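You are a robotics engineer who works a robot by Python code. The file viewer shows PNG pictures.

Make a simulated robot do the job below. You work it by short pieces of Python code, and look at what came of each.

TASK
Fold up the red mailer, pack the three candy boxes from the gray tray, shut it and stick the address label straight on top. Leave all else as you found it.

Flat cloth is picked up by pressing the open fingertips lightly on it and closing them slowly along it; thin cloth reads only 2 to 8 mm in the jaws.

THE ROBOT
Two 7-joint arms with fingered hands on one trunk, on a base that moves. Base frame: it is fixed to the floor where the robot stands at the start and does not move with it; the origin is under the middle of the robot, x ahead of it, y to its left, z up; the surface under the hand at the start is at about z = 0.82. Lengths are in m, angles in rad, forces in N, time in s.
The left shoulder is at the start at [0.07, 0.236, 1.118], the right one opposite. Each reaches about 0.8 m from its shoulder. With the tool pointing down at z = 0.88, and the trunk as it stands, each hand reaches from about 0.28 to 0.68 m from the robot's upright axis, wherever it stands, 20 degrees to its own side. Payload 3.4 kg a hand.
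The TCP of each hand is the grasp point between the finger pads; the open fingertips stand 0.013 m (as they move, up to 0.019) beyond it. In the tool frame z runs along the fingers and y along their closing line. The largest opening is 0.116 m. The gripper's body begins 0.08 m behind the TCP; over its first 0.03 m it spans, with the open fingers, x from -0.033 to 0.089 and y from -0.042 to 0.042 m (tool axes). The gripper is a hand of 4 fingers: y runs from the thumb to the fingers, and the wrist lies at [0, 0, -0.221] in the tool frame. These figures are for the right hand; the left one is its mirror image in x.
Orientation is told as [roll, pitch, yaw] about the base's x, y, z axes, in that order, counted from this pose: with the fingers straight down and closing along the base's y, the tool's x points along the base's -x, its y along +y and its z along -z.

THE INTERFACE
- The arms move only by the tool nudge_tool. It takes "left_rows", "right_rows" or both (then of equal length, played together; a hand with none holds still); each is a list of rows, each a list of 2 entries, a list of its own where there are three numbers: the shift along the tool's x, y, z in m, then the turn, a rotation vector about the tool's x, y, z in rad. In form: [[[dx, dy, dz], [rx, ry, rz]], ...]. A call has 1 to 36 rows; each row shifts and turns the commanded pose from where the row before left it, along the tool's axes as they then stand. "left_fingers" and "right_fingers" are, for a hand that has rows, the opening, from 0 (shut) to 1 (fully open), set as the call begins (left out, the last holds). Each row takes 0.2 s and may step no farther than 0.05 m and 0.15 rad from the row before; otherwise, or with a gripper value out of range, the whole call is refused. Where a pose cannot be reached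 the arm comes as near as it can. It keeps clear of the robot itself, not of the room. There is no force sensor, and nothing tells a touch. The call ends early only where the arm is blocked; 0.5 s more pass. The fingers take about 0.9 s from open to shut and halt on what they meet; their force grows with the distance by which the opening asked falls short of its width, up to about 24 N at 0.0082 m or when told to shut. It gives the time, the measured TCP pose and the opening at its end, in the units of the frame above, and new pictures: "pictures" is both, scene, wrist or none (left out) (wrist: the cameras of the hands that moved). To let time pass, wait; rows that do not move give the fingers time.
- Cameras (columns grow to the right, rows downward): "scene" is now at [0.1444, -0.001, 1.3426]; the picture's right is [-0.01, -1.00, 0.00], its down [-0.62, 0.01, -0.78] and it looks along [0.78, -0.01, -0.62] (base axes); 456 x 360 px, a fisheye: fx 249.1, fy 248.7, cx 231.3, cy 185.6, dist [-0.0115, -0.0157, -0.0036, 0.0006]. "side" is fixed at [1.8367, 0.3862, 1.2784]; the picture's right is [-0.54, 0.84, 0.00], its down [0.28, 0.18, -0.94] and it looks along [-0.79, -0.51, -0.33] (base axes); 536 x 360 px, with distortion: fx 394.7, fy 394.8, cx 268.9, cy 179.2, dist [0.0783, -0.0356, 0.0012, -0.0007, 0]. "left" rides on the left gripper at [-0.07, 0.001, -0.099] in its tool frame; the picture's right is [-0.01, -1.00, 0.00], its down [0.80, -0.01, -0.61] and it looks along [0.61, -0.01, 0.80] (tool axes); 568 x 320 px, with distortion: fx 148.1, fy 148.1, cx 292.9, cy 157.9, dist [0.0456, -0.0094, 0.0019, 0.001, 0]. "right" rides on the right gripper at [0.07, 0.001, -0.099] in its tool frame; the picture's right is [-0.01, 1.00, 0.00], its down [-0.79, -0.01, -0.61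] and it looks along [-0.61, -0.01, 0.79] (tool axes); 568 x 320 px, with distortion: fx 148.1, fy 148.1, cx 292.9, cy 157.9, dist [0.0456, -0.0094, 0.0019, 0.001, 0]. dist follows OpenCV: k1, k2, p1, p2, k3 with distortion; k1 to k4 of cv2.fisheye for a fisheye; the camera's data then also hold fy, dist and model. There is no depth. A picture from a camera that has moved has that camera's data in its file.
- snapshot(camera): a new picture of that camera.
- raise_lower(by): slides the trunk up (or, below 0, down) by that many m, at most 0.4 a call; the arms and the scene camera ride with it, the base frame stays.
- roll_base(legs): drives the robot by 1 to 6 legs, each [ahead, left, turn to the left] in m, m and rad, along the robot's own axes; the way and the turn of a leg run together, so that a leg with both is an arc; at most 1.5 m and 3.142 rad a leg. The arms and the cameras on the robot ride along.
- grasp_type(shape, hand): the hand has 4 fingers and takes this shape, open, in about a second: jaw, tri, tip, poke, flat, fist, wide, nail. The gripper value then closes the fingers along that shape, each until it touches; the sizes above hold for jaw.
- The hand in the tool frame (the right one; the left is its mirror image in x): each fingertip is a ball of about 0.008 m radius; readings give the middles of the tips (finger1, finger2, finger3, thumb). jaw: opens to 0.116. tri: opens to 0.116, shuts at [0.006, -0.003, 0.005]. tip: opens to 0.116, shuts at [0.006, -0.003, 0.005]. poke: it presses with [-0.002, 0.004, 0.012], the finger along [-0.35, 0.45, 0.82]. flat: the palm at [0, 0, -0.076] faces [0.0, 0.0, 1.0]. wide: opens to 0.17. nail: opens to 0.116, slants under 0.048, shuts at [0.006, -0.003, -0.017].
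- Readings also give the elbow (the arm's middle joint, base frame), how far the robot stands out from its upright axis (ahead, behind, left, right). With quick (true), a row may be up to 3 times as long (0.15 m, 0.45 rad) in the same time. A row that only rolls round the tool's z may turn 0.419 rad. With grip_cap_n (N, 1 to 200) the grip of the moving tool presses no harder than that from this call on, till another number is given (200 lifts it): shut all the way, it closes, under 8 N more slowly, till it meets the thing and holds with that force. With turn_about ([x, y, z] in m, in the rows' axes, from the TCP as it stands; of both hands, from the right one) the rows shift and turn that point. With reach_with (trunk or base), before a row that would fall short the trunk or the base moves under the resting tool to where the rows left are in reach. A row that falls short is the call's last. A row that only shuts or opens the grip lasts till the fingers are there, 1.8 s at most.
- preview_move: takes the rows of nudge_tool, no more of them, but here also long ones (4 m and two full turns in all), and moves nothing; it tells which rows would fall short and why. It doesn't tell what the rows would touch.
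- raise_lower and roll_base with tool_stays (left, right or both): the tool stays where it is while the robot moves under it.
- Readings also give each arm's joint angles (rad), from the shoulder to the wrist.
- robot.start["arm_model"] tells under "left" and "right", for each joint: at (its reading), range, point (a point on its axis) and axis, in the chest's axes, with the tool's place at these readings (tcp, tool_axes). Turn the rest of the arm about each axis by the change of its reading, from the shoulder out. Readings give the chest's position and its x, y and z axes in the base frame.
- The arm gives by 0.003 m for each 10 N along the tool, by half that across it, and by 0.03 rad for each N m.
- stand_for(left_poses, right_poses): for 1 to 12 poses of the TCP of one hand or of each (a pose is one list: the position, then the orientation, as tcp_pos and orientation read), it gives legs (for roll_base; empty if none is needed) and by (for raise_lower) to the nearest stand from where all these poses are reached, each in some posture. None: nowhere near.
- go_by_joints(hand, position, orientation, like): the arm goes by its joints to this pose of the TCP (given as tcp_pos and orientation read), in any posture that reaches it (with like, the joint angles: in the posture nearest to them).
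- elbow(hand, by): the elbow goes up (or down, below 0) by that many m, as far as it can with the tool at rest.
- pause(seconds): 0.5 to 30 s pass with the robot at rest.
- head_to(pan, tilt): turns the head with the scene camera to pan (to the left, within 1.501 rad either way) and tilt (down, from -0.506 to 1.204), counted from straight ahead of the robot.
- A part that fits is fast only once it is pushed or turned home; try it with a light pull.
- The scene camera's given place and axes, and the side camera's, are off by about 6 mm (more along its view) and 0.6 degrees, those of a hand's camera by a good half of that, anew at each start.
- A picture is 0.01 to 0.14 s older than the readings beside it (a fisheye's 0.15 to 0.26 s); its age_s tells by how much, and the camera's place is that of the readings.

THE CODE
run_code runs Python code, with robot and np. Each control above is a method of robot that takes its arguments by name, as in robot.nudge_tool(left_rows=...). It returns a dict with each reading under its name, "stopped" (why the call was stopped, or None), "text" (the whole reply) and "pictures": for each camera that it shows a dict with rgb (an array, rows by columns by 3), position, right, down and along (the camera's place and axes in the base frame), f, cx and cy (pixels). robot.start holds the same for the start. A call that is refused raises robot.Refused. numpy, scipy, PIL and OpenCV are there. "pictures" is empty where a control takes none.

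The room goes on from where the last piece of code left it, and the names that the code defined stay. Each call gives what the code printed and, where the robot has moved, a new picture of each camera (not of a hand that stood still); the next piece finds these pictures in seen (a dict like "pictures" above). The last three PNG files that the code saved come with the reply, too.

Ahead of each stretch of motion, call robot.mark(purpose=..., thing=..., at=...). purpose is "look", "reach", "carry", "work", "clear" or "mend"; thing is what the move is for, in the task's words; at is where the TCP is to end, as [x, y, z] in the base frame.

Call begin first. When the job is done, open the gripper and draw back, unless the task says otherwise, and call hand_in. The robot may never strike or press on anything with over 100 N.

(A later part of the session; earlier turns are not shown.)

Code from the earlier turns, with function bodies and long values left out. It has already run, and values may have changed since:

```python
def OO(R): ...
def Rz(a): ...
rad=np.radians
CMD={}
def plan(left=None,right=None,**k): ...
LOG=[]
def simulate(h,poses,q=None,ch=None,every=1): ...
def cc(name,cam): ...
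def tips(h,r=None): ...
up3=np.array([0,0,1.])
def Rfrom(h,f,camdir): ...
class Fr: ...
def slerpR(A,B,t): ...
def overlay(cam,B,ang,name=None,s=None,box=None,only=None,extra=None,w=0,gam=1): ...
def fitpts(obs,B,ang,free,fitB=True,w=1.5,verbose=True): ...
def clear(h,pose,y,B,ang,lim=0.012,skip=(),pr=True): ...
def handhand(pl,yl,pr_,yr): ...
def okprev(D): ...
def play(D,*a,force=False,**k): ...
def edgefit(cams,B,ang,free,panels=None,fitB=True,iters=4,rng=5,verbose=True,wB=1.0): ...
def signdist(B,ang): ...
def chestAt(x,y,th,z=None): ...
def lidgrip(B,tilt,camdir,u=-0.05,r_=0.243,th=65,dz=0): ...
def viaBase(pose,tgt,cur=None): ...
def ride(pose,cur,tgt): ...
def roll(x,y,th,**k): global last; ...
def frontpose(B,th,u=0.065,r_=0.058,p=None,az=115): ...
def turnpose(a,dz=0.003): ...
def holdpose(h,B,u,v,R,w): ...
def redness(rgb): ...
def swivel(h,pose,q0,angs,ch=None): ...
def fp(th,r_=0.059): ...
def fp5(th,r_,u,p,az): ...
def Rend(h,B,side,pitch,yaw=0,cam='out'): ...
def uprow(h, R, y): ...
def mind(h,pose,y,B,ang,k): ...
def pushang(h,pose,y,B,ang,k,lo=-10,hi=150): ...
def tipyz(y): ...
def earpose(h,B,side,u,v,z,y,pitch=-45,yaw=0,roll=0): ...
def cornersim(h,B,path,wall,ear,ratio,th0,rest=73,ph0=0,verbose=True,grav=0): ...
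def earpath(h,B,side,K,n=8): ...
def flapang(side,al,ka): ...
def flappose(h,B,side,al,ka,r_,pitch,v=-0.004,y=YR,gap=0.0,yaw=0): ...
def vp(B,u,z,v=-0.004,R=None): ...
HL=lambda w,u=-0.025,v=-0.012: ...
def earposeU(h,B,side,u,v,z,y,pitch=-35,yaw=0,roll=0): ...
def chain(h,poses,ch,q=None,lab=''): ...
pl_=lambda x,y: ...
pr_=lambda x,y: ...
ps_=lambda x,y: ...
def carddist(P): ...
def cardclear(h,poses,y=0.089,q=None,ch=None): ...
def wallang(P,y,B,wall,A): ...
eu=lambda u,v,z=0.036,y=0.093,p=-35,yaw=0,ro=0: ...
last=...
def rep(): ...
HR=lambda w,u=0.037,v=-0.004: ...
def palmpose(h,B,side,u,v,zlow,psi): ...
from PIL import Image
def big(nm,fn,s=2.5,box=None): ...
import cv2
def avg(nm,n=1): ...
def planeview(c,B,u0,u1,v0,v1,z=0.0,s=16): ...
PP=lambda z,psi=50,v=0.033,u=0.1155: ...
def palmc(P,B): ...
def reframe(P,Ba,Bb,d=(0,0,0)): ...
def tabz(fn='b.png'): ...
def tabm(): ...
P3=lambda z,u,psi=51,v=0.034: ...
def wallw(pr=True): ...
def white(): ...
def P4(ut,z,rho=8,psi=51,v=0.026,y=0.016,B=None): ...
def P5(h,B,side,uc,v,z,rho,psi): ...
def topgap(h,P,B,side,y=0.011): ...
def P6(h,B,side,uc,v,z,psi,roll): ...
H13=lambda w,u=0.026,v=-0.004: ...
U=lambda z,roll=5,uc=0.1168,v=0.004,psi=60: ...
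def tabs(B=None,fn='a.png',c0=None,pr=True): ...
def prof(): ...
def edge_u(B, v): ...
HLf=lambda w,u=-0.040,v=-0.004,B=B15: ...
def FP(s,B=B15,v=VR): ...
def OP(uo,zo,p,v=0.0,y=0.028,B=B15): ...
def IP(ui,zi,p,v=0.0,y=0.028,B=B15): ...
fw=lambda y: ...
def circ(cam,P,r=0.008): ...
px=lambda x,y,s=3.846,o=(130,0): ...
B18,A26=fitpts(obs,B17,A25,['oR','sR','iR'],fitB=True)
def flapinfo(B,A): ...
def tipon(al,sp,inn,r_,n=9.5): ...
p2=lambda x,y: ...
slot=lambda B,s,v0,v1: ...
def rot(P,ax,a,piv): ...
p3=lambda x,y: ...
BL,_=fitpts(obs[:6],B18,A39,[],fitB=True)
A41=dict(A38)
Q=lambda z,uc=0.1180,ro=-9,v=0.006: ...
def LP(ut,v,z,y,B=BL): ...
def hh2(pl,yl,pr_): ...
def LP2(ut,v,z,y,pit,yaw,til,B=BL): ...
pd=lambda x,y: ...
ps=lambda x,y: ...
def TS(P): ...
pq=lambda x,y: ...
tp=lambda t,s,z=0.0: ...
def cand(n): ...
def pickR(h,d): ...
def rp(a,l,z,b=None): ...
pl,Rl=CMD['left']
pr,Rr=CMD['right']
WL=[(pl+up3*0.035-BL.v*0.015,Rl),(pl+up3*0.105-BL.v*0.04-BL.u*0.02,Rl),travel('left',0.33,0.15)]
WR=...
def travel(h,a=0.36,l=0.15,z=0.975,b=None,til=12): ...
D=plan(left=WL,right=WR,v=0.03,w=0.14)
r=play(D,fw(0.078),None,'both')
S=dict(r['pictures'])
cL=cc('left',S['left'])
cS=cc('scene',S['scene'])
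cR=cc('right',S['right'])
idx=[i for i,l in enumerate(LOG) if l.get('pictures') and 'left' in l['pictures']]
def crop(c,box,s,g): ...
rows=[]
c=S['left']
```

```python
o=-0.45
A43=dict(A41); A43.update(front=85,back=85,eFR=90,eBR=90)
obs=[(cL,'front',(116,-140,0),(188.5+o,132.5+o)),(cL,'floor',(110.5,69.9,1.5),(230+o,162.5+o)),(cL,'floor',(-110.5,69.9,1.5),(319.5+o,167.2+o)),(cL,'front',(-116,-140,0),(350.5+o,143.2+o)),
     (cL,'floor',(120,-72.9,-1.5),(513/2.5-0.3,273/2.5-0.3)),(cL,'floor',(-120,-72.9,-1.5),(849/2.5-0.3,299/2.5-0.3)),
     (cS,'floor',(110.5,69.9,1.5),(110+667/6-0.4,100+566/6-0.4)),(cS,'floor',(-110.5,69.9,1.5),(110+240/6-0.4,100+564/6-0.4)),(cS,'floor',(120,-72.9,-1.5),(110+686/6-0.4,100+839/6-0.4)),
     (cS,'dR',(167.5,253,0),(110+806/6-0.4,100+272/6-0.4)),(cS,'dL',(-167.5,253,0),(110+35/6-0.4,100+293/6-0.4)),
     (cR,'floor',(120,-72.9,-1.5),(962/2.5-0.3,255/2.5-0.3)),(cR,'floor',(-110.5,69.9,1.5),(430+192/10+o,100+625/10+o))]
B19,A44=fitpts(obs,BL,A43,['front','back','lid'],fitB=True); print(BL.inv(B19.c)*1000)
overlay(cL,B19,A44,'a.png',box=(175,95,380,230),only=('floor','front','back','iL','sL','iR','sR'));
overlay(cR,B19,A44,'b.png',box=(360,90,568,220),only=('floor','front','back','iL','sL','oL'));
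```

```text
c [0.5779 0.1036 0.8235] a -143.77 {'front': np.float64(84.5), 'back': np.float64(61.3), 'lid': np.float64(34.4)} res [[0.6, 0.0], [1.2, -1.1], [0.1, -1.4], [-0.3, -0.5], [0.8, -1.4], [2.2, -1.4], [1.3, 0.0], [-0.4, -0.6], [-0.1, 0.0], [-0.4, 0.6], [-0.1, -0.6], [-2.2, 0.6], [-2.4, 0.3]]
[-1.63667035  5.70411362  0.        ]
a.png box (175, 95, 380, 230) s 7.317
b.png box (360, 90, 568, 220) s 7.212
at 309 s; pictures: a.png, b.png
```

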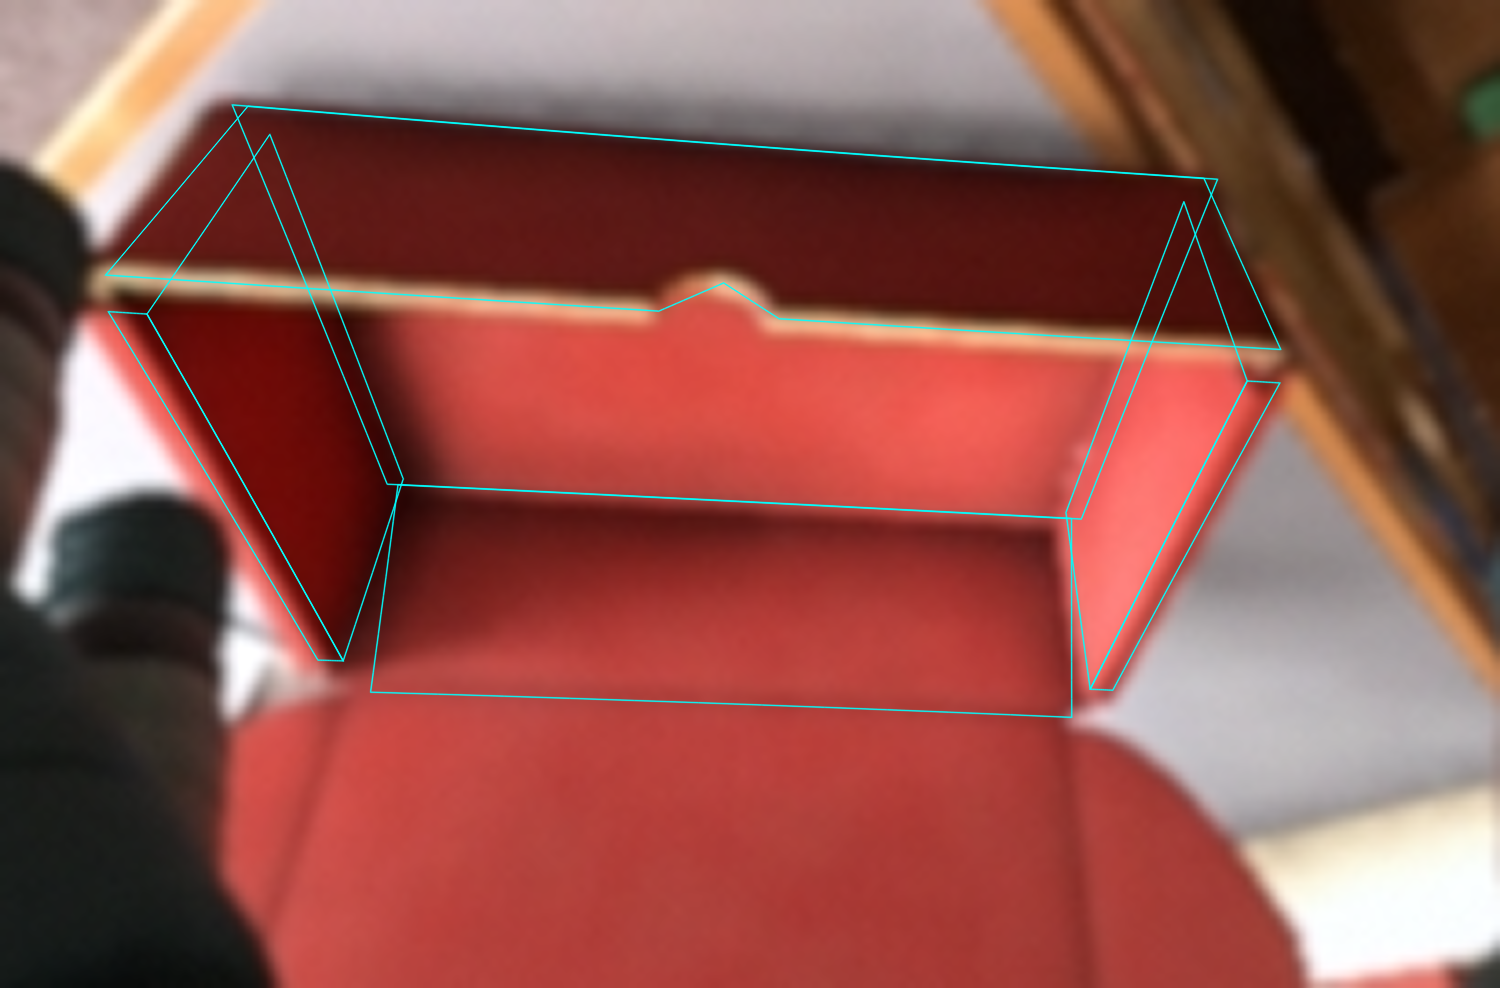

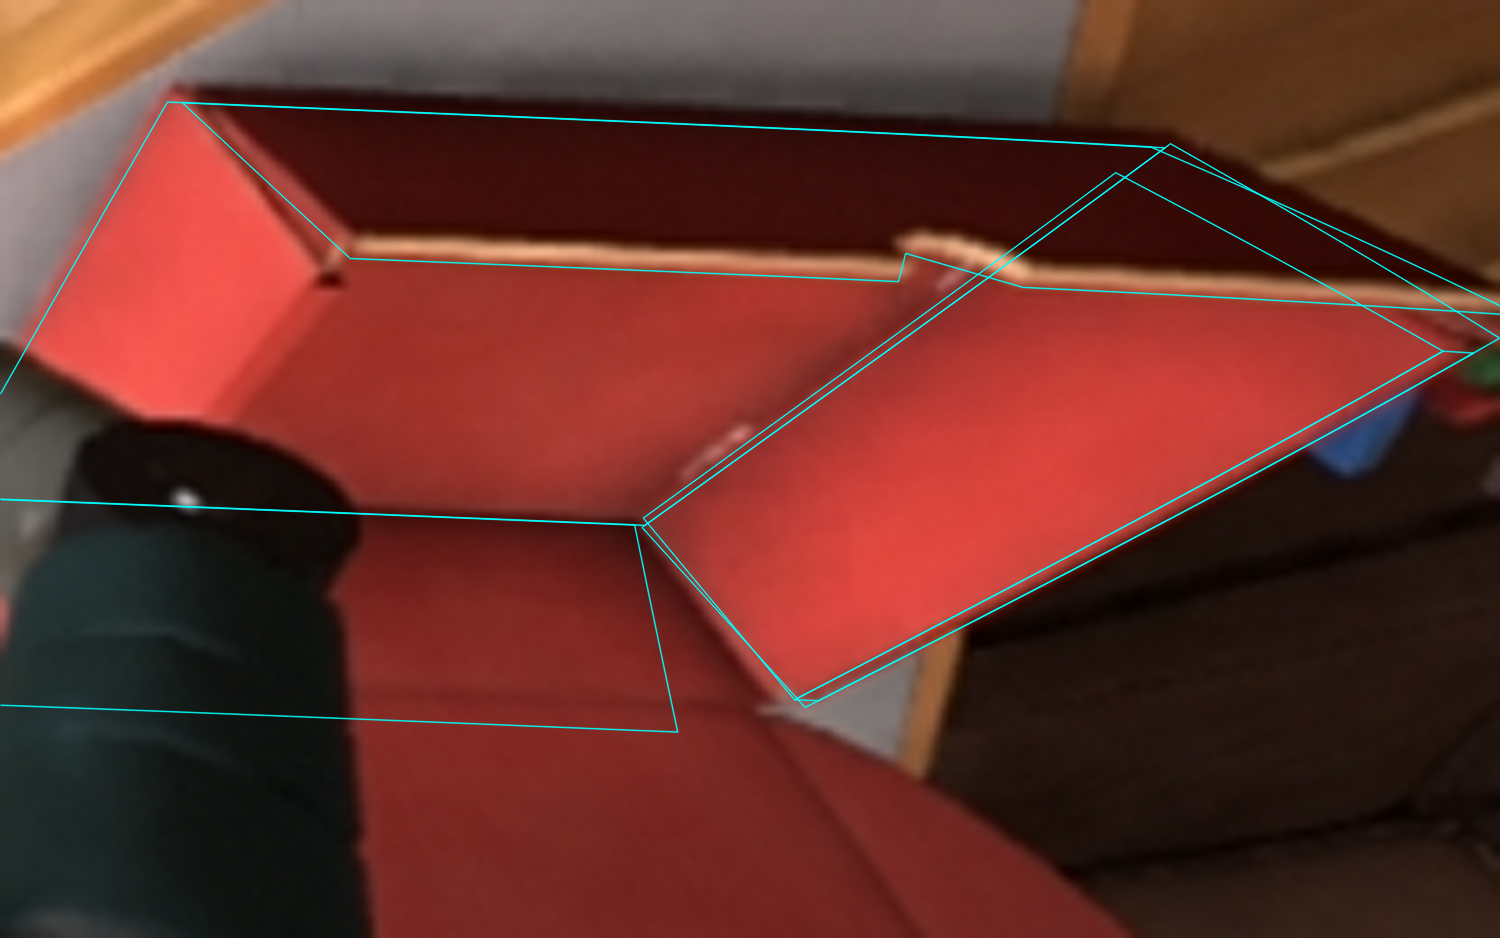

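```python
B19,A44=fitpts(obs,BL,A43,['front','back'],fitB=True,verbose=True)
RL=Rfrom('left',-up3,-B19.v)
def LT(uo,v,z,y=0.028,B=B19): return (B.p(uo/1000+y,v/1000,z/1000)-RL[:,2]*tipyz(y),RL)
W=[LT(-108,-25,115),LT(-113.5,0,88)]
D=plan(left=W,v=0.04,w=0.12)
for a in D['left']: clear('left',a,0.04,B19,A44,lim=0.006)
robot.mark(purpose='reach',thing='red mailer: left tabs',at=[float(x) for x in W[-1][0]])
r=play(D,fw(0.028),None,'wrist')
print(np.round(B19.inv(np.array(tips('left')))*1000,1))
S['left']=r['pictures']['left']; cL=cc('left',S['left'])
overlay(cL,B19,A44,'a.png',box=(150,0,450,250),only=('floor','front','back','iL','sL'),extra=[circ(cL,p) for p in tips('left')]);
```

```text
c [0.5777 0.1035 0.8235] a -143.87 {'front': np.float64(84.5), 'back': np.float64(85.5)} res [[0.5, -0.1], [1.0, -1.2], [0.0, -1.3], [-0.3, -0.3], [0.7, -1.5], [2.1, -1.3], [1.4, 0.1], [-0.3, -0.7], [-0.1, 0.1], [-0.2, 0.1], [-1.8, -1.1], [-2.1, 0.5], [-2.6, 0.3]]
   left 
   left 
   left 
   left 
   left 
   left 
left [0.6455 0.157  0.9113] rpy [0.    0.    2.206] err mm [-1.3  3.1 -3.6] rad [0.    0.    0.005] w 0.0408 q [1.052, 0.757, -1.14, 1.681, 1.208, -1.663, -0.813] elb [0.6541, 0.4641, 1.112]
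t 311.2 stopped None base [0.1723, 0.4016, -0.863] chest [0.1758, 0.3999, 1.2138]
[[ -57.4  -21.7   82.5]
 [ -57.6   16.6   83.8]
 [-116.    16.4   82.3]
 [-114.   -22.5   82.7]]
a.png box (150, 0, 450, 250) s 4.0
at 311 s; pictures: scene, left, side, a.png
```

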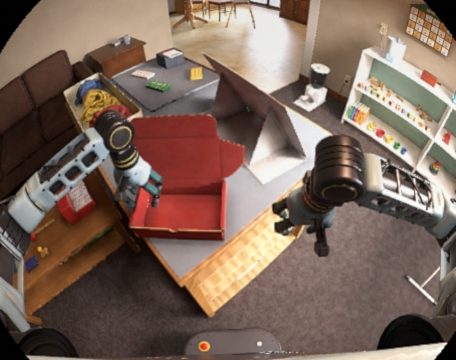

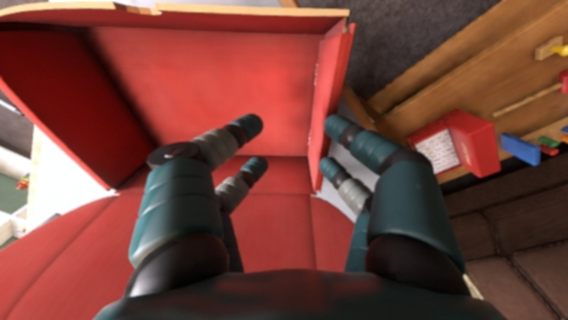

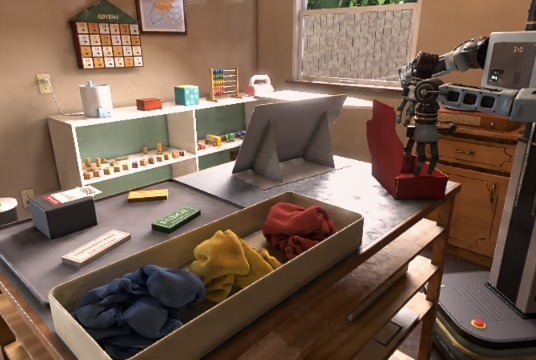

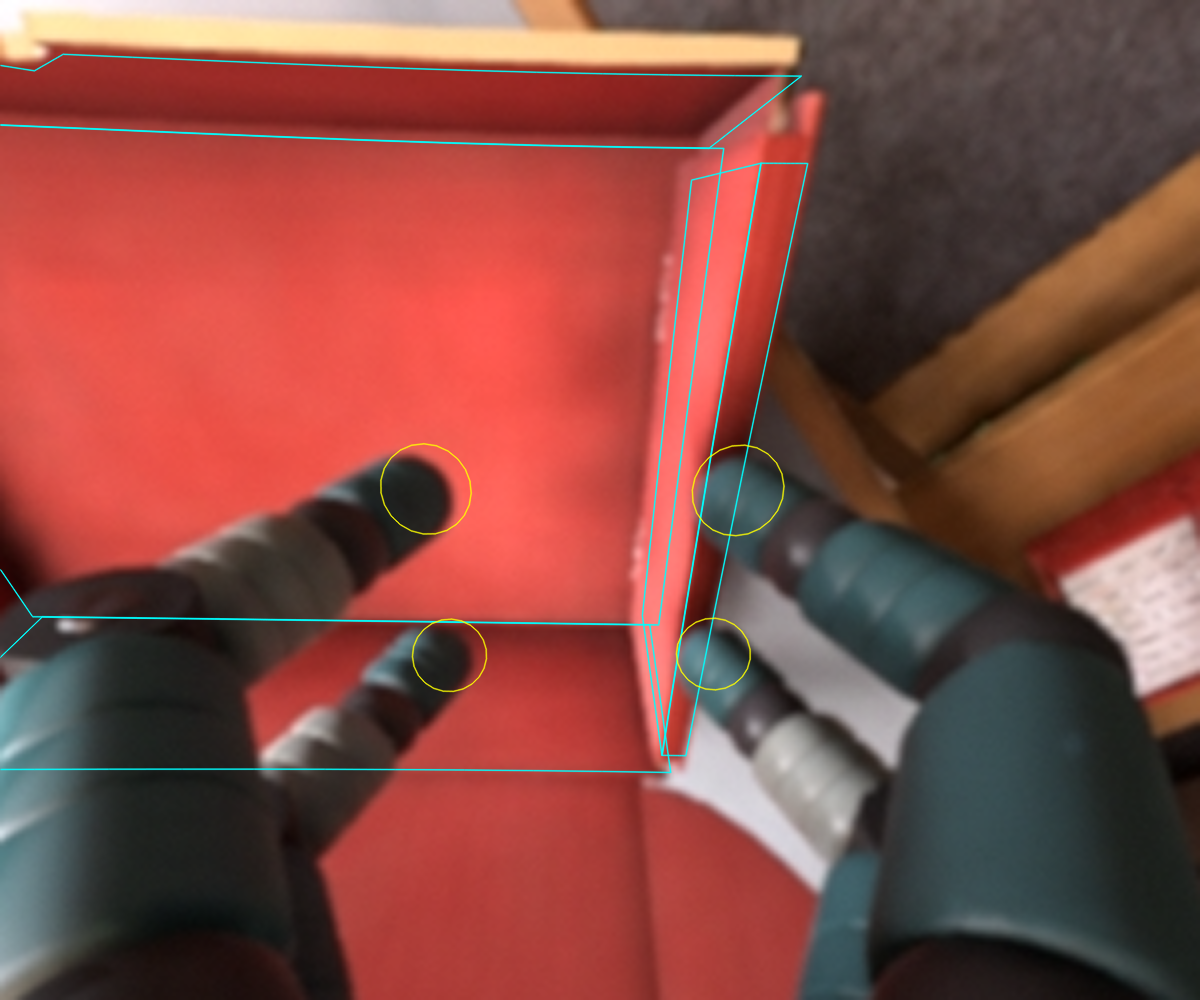

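```python
rb=robot.snapshot(camera='right')['pictures']['right']
DL=[LT(-111.5,1,84),LT(-111.5,1,79),LT(-111.5,1,75),LT(-111.5,1,72),LT(-111.5,1,72)]
robot.mark(purpose='work',thing='red mailer: left tabs',at=[float(x) for x in DL[-1][0]])
r=play({'left':DL},None,None,'wrist')
print(np.round(B19.inv(np.array(tips('left')))*1000,1))
S['left']=r['pictures']['left']; cL=cc('left',S['left']); S['right']=robot.snapshot(camera='right')['pictures']['right']
overlay(cL,B19,A44,'a.png',box=(150,0,450,250),only=('floor','front','back','iL','sL'),extra=[circ(cL,p) for p in tips('left')]);
Image.fromarray(np.vstack([crop(c,(430,115,568,195),9,1.0) for c in (rb,S['right'])])).save('b.png')
```

```text
left [0.6439 0.154  0.903 ] rpy [-0.011  0.006  2.204] err mm [-1.9  2.1  4.1] rad [ 0.002 -0.012  0.003] w 0.0407 q [1.045, 0.737, -1.154, 1.658, 1.182, -1.649, -0.815] elb [0.6504, 0.4573, 1.1083]
t 312.4 stopped None base [0.1723, 0.4016, -0.863] chest [0.1731, 0.4008, 1.2147]
[[ -54.8  -20.4   74.1]
 [ -54.9   17.1   75.3]
 [-112.    17.    76.3]
 [-110.5  -20.8   75.6]]
a.png box (150, 0, 450, 250) s 4.0
at 312 s; pictures: scene, left, side, a.png, b.png
```

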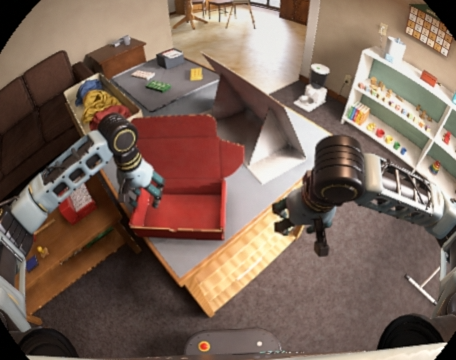

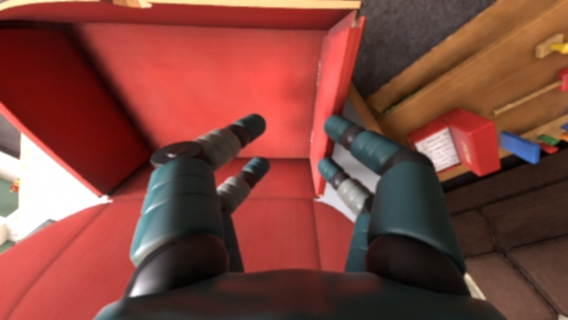

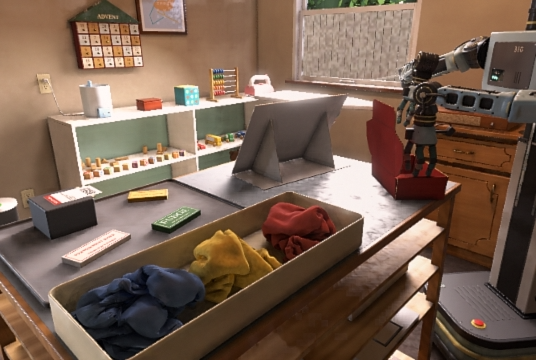

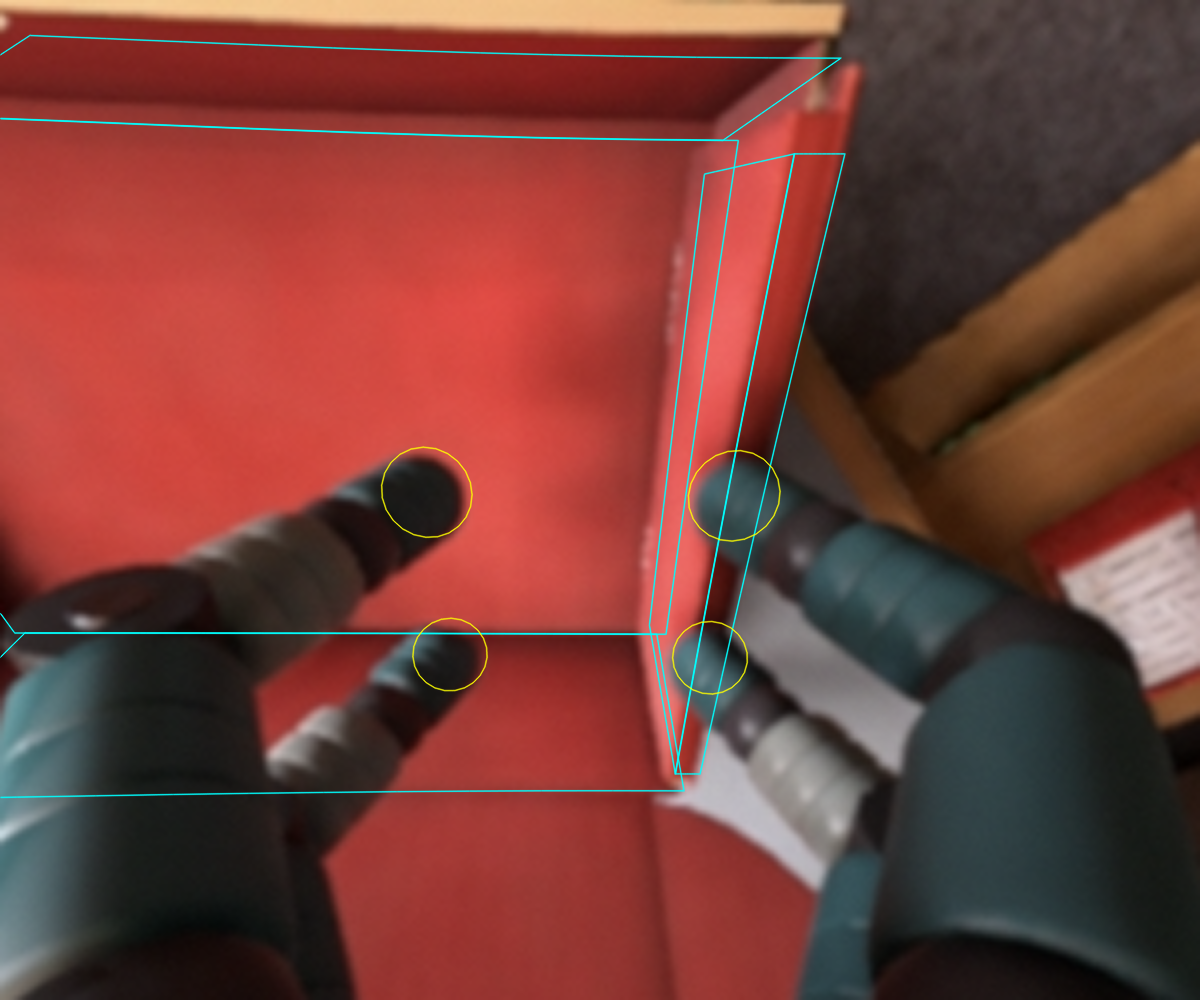

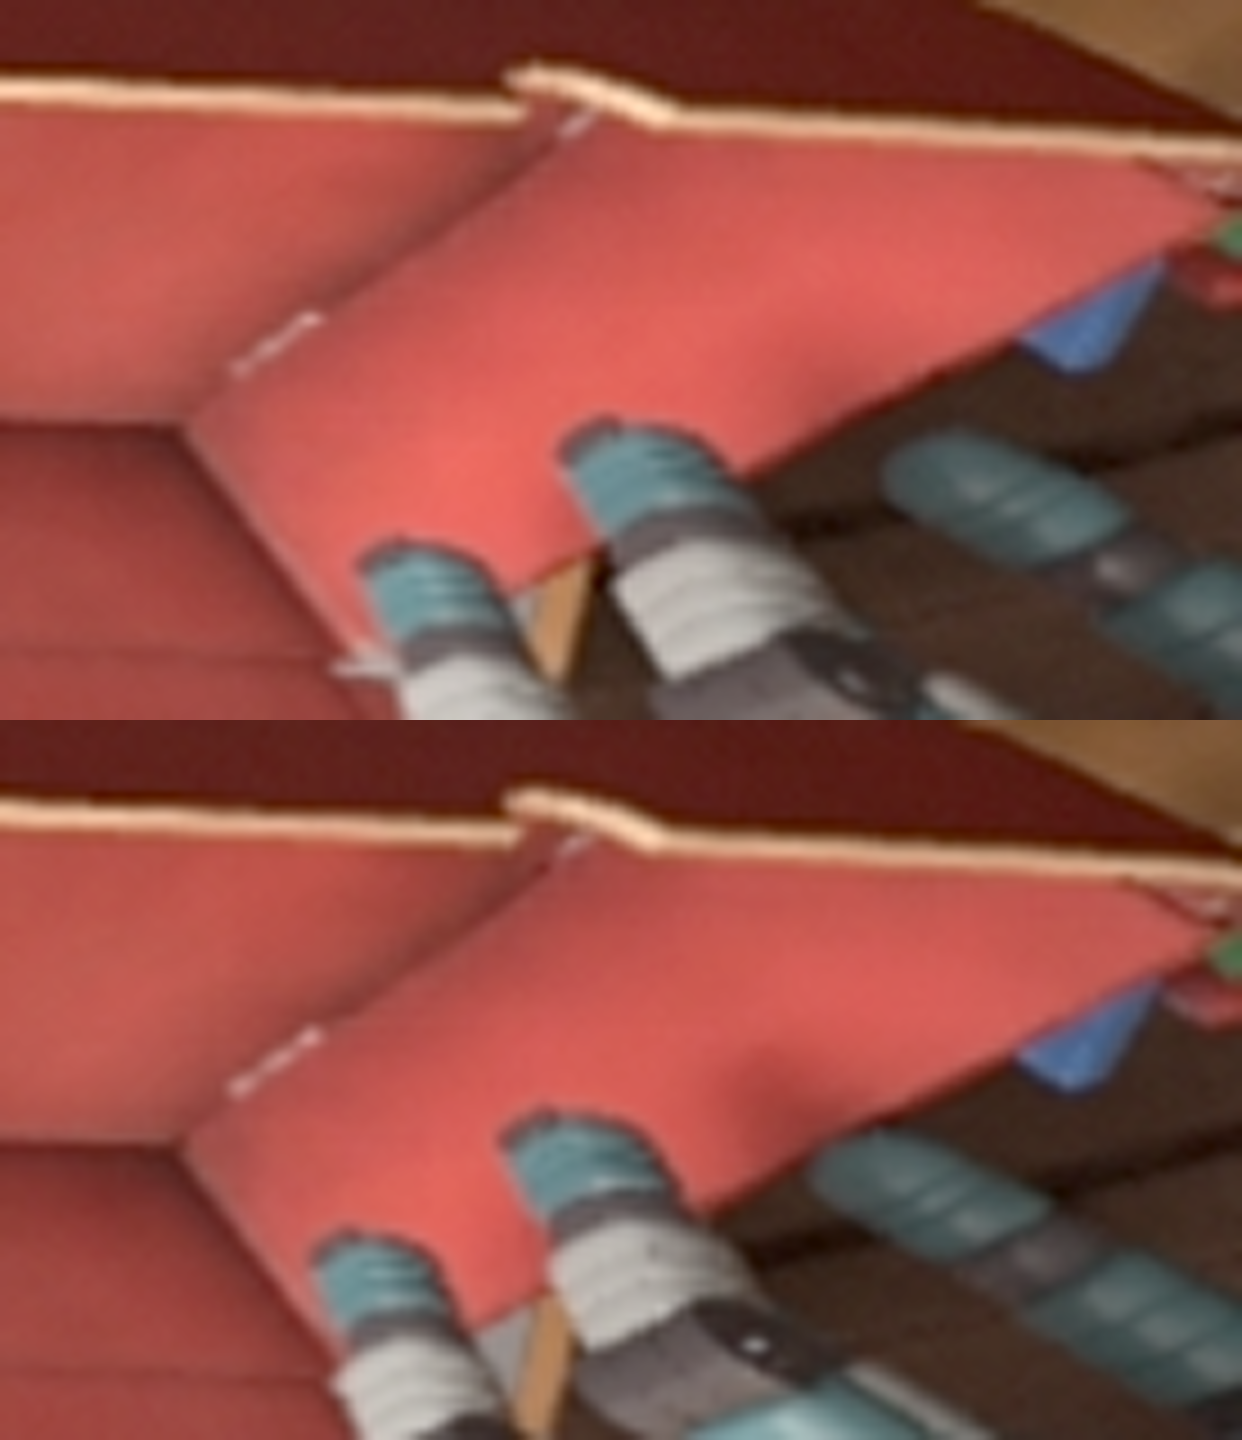

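```python
obs=[(cL,'oL',(-187.5,-72.5,0),px(853,66,4,(150-0.4,-0.4))),(cL,'floor',(-110.5,69.9,1.5),px(640,638,4,(150-0.4,-0.4))),(cL,'floor',(110.5,69.9,1.5),(153,150)),(cL,'oR',(187.5,72.5,0),(108,198)),(cL,'floor',(-114,-69.9,1.5),px(715,122,4,(150-0.4,-0.4)))]
B20,_=fitpts(obs,B19,A44,[],fitB=True); print(B19.inv(B20.c)*1000)
B20=Fr((B19.c[:2]+B20.c[:2])/2,(B19.a+B20.a)/2,B19.c[2])
RL=Rfrom('left',-up3,-B20.v); RRr=Rfrom('right',-up3,-B20.v)
def RT(ui,v,z,y=0.026,B=B20): return (B.p(ui/1000+y,v/1000,z/1000)-RRr[:,2]*tipyz(y),RRr)
def LP(ut,v,z,y,B=B20): return (B.p((ut-1000*y)/1000,v/1000,z/1000)-RL[:,2]*tipyz(y),RL)
WL=[LT(-110,1,92),LT(-70,3,92),LP(55-5,3,55,0.055),LP(55-2,3,26,0.055)]
WR=[RT(130,-40,125),RT(114,2,90)]
D=plan(left=WL,right=WR,v=0.035,w=0.12)
print(len(D['left']),min(handhand(a,0.055,b,0.026)[0] for a,b in zip(D['left'],D['right'])),min(cardclear('right',D['right'],0.026)))
for a,b in zip(D['left'],D['right']): clear('left',a,0.055,B20,A44,lim=0.006); clear('right',b,0.026,B20,A44,lim=0.006)
```

```text
c [0.5747 0.106  0.8235] a -143.55 {} res [[0.5, 0.6], [0.9, -3.6], [3.5, 5.8], [-3.7, -2.4], [-0.4, -0.0]]
[ 0.91150059 -3.82712541  0.        ]
7 0.037 130
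   left 
   right 
   left 
   right 
   left 
   right 
   left 
   right 
   left 
   right 
   left 
   right 
   left 
   right
at 312 s; pictures: none, as the robot has not moved
```

```python
WL=[LT(-110,1,93),LT(-75,3,90),LP(28-8,3,55,0.028),LP(28-2,3,22,0.028)]
D=plan(left=WL,right=WR,v=0.035,w=0.12)
robot.mark(purpose='reach',thing='red mailer: right tabs',at=[float(x) for x in WR[-1][0]])
r=play(D,None,None,'wrist')
print(np.round(B20.inv(np.array(tips('left')))*1000,1)); print(np.round(B20.inv(np.array(tips('right')))*1000,1))
S=dict(r['pictures']); cL=cc('left',S['left']); cR=cc('right',S['right'])
overlay(cL,B20,A44,'a.png',box=(0,0,568,320),only=('floor','front','back','iL','iR'),extra=[slot(B20,s,a,b) for s in (1,-1) for a,b in ((-53,-23),(23,53))],gam=0.7);
overlay(cR,B20,A44,'b.png',box=(180,0,480,250),only=('floor','front','back','iR','sR'),extra=[circ(cR,p) for p in tips('right')]);
```

```text
left [0.5782 0.1048 0.8457] rpy [0.000e+00 2.000e-03 2.208e+00] err mm [-1.4  1.3 -3.2] rad [-0.002 -0.001  0.004] w 0.0386 q [1.009, 0.518, -1.262, 1.543, 1.086, -1.56, -0.689] elb [0.624, 0.4104, 1.0803]
right [0.4636 0.022  0.9142] rpy [ 0.004  0.005 -0.935] err mm [-1.   1.7 -2.5] rad [ 0.006 -0.     0.002] w 0.0374 q [1.173, 0.297, -1.302, 1.499, 1.183, -1.676, -0.374] elb [0.1602, -0.0286, 1.1112]
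t 314.4 stopped None base [0.1723, 0.4016, -0.863] chest [0.1755, 0.3987, 1.2121]
[[ 26.9 -17.4  17.2]
 [ 26.7  20.1  18.2]
 [-30.8  19.9  16.6]
 [-29.5 -18.2  17. ]]
[[114.1 -18.1  87.2]
 [114.   19.2  87.3]
 [165.8  19.9  86.4]
 [165.4 -19.2  86.9]]
a.png box (0, 0, 568, 320) s 2.641
b.png box (180, 0, 480, 250) s 4.0
at 314 s; pictures: scene, right, left, side, a.png, b.png
```

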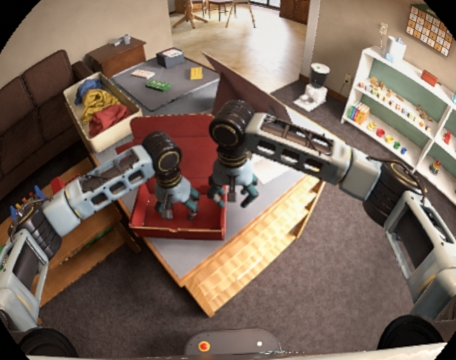

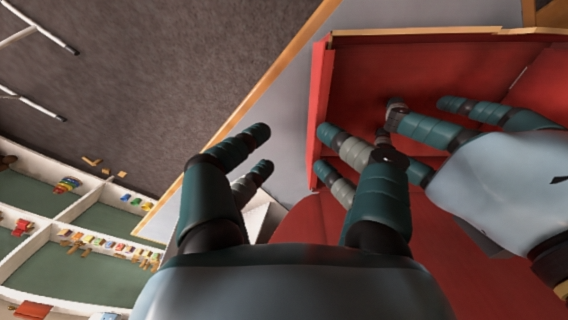

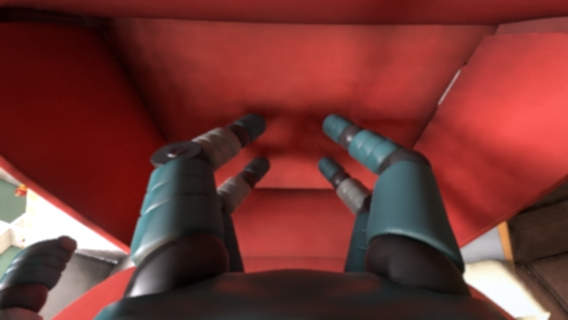

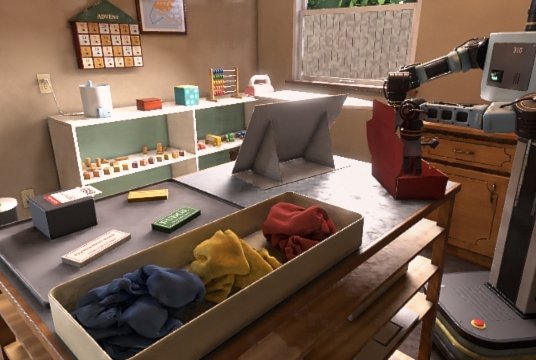

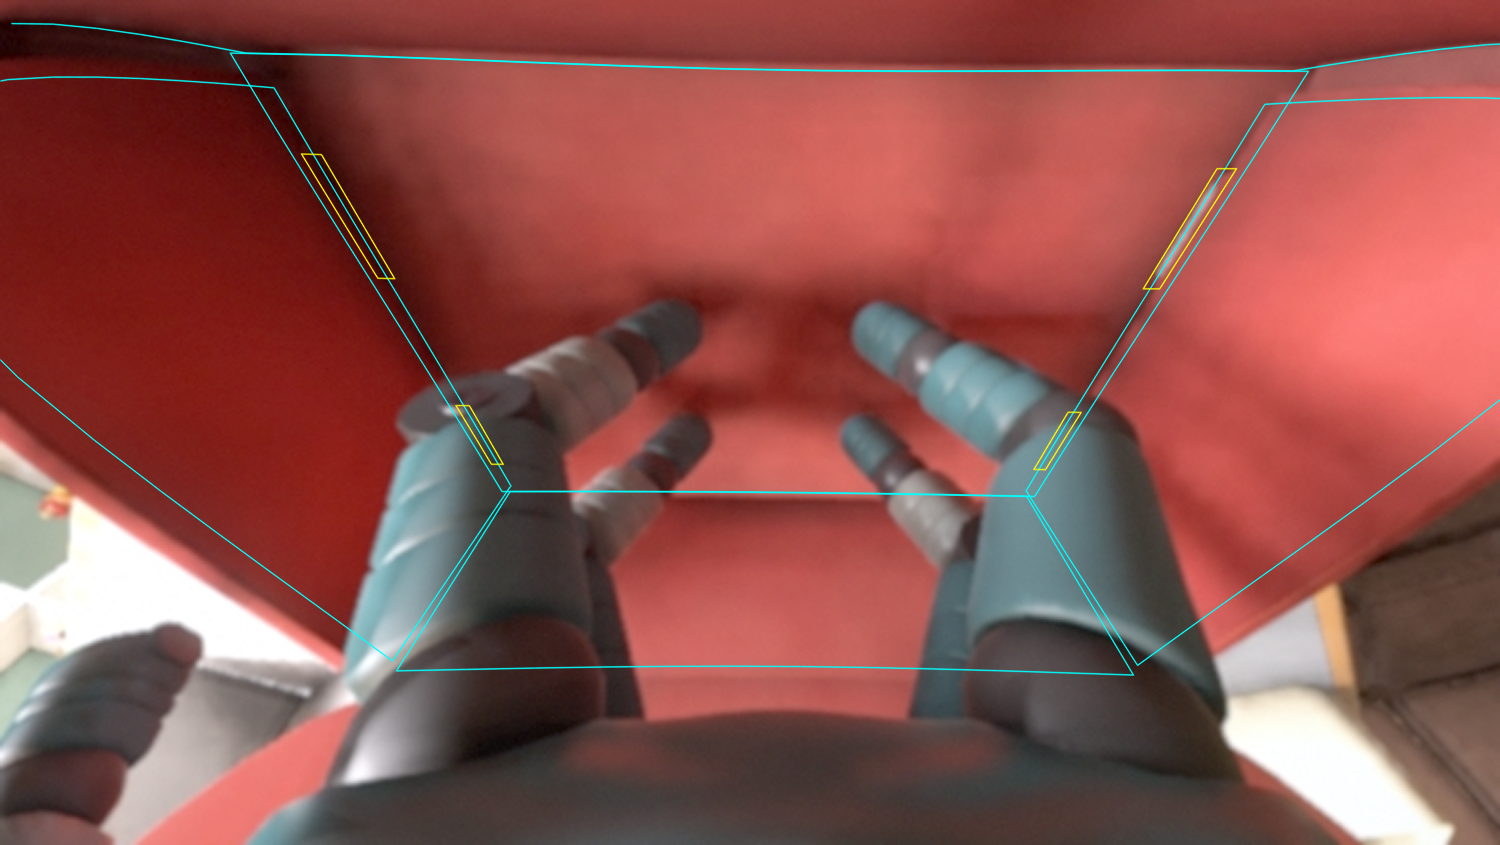

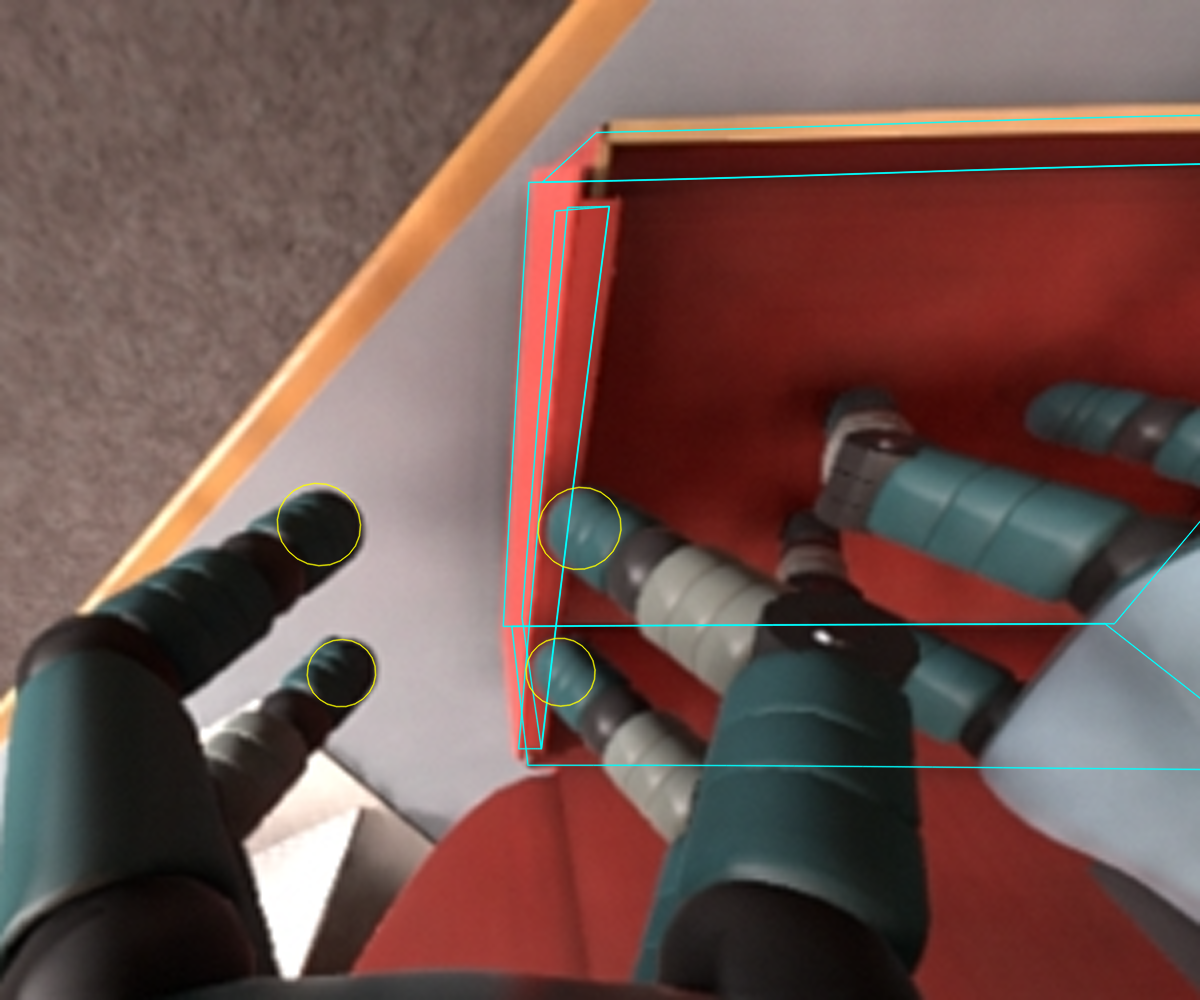

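```python
def pv(c,B,u0,u1,v0,v1,g,s=8):
    im,us,vs=planeview(c,B,u0,u1,v0,v1,0.0,s); im=(255*np.clip(im/255*g,0,1)**0.8).astype(np.uint8).copy()
    for u in range(int(np.ceil(u0/5)*5),int(u1),5):
        x=int((u-u0)*s); cv2.line(im,(x,0),(x,14),(0,255,255),1); cv2.putText(im,str(abs(u)),(x-12,26),0,0.38,(0,255,255),1)
    return im
cOld=cc('left',LOG[idx[-3]]['pictures']['left'])
Image.fromarray(np.hstack([pv(cL,B20,-130,-90,-80,20,1.0,10),pv(cL,B20,90,130,-80,20,2.4,10),pv(cOld,BL,90,130,-80,20,2.4,10)])).save('a.png')
```

```text
at 314 s; pictures: a.png
```

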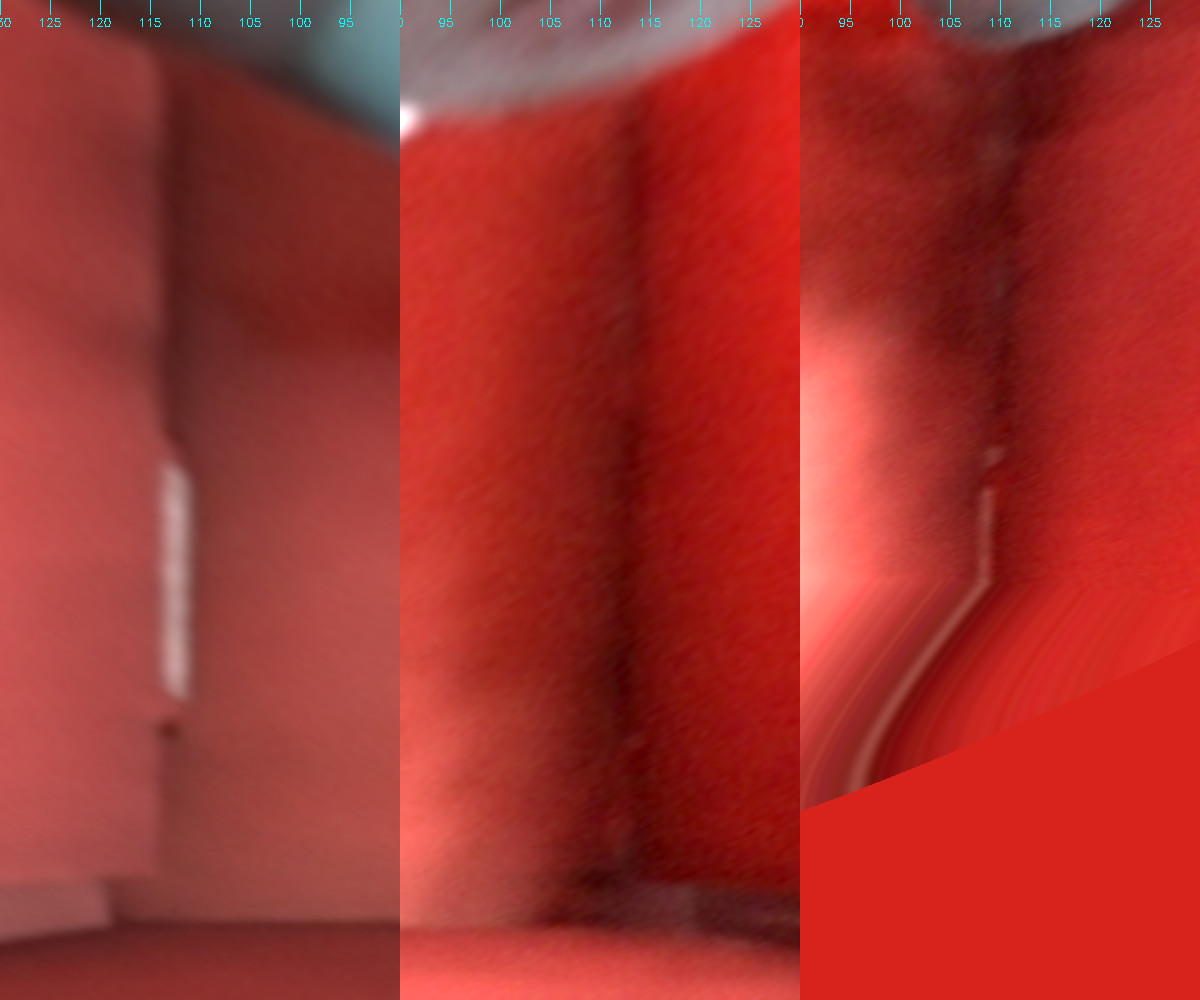

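```python
y_=0.093
DL=[LP(91,2,34,y_),LP(91,2,28,y_),LP(92,2,20,y_),LP(95,2,15,y_),LP(100,2,14.5,y_),LP(104,2,14,y_),LP(106.5,2,13.5,y_),LP(106.5,2,13.5,y_)]
DR=[RT(112.5,2,z) for z in (84,79,75,73,71,70,69,69)]
print(min(handhand(a,y_,b,0.026)[0] for a,b in zip(DL,DR)))
robot.mark(purpose='work',thing='red mailer: right tabs',at=[float(x) for x in DR[-1][0]])
r=play({'left':DL,'right':DR},1.0,None,'wrist')
print(np.round(B20.inv(np.array(tips('left')))*1000,1)); print(np.round(B20.inv(np.array(tips('right')))*1000,1))
S=dict(r['pictures']); cL2=cc('left',S['left'])
Image.fromarray(np.hstack([pv(cL2,B20,-130,-90,-80,20,1.0,10),pv(cL2,B20,90,130,-80,20,2.4,10),pv(cL,B20,90,130,-80,20,2.4,10)])).save('a.png'); big('left','b.png',2)
```

```text
0.012
left [0.5676 0.0996 0.8229] rpy [0.01  0.003 2.206] err mm [ 1.1  4.4 -1.9] rad [-0.008  0.006  0.002] w 0.1684 q [0.977, 0.468, -1.279, 1.477, 1.052, -1.51, -0.696] elb [0.6163, 0.3987, 1.073]
right [0.465  0.0225 0.9019] rpy [ 0.023 -0.001 -0.935] err mm [-0.8  1.3  6.2] rad [ 0.013 -0.019  0.002] w 0.0365 q [1.148, 0.297, -1.307, 1.48, 1.162, -1.634, -0.391] elb [0.1582, -0.0265, 1.1049]
t 316.7 stopped None base [0.1724, 0.4017, -0.863] chest [0.1765, 0.4034, 1.2122]
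[[101.5 -20.1  12.5]
 [101.9  18.1  12.7]
 [-82.8  17.8  11.2]
 [-84.8 -19.8  11.1]]
[[114.  -18.8  74.8]
 [114.   18.6  75.2]
 [164.3  20.4  73.7]
 [163.9 -18.8  74. ]]
at 317 s; pictures: scene, right, left, side, a.png, b.png
```

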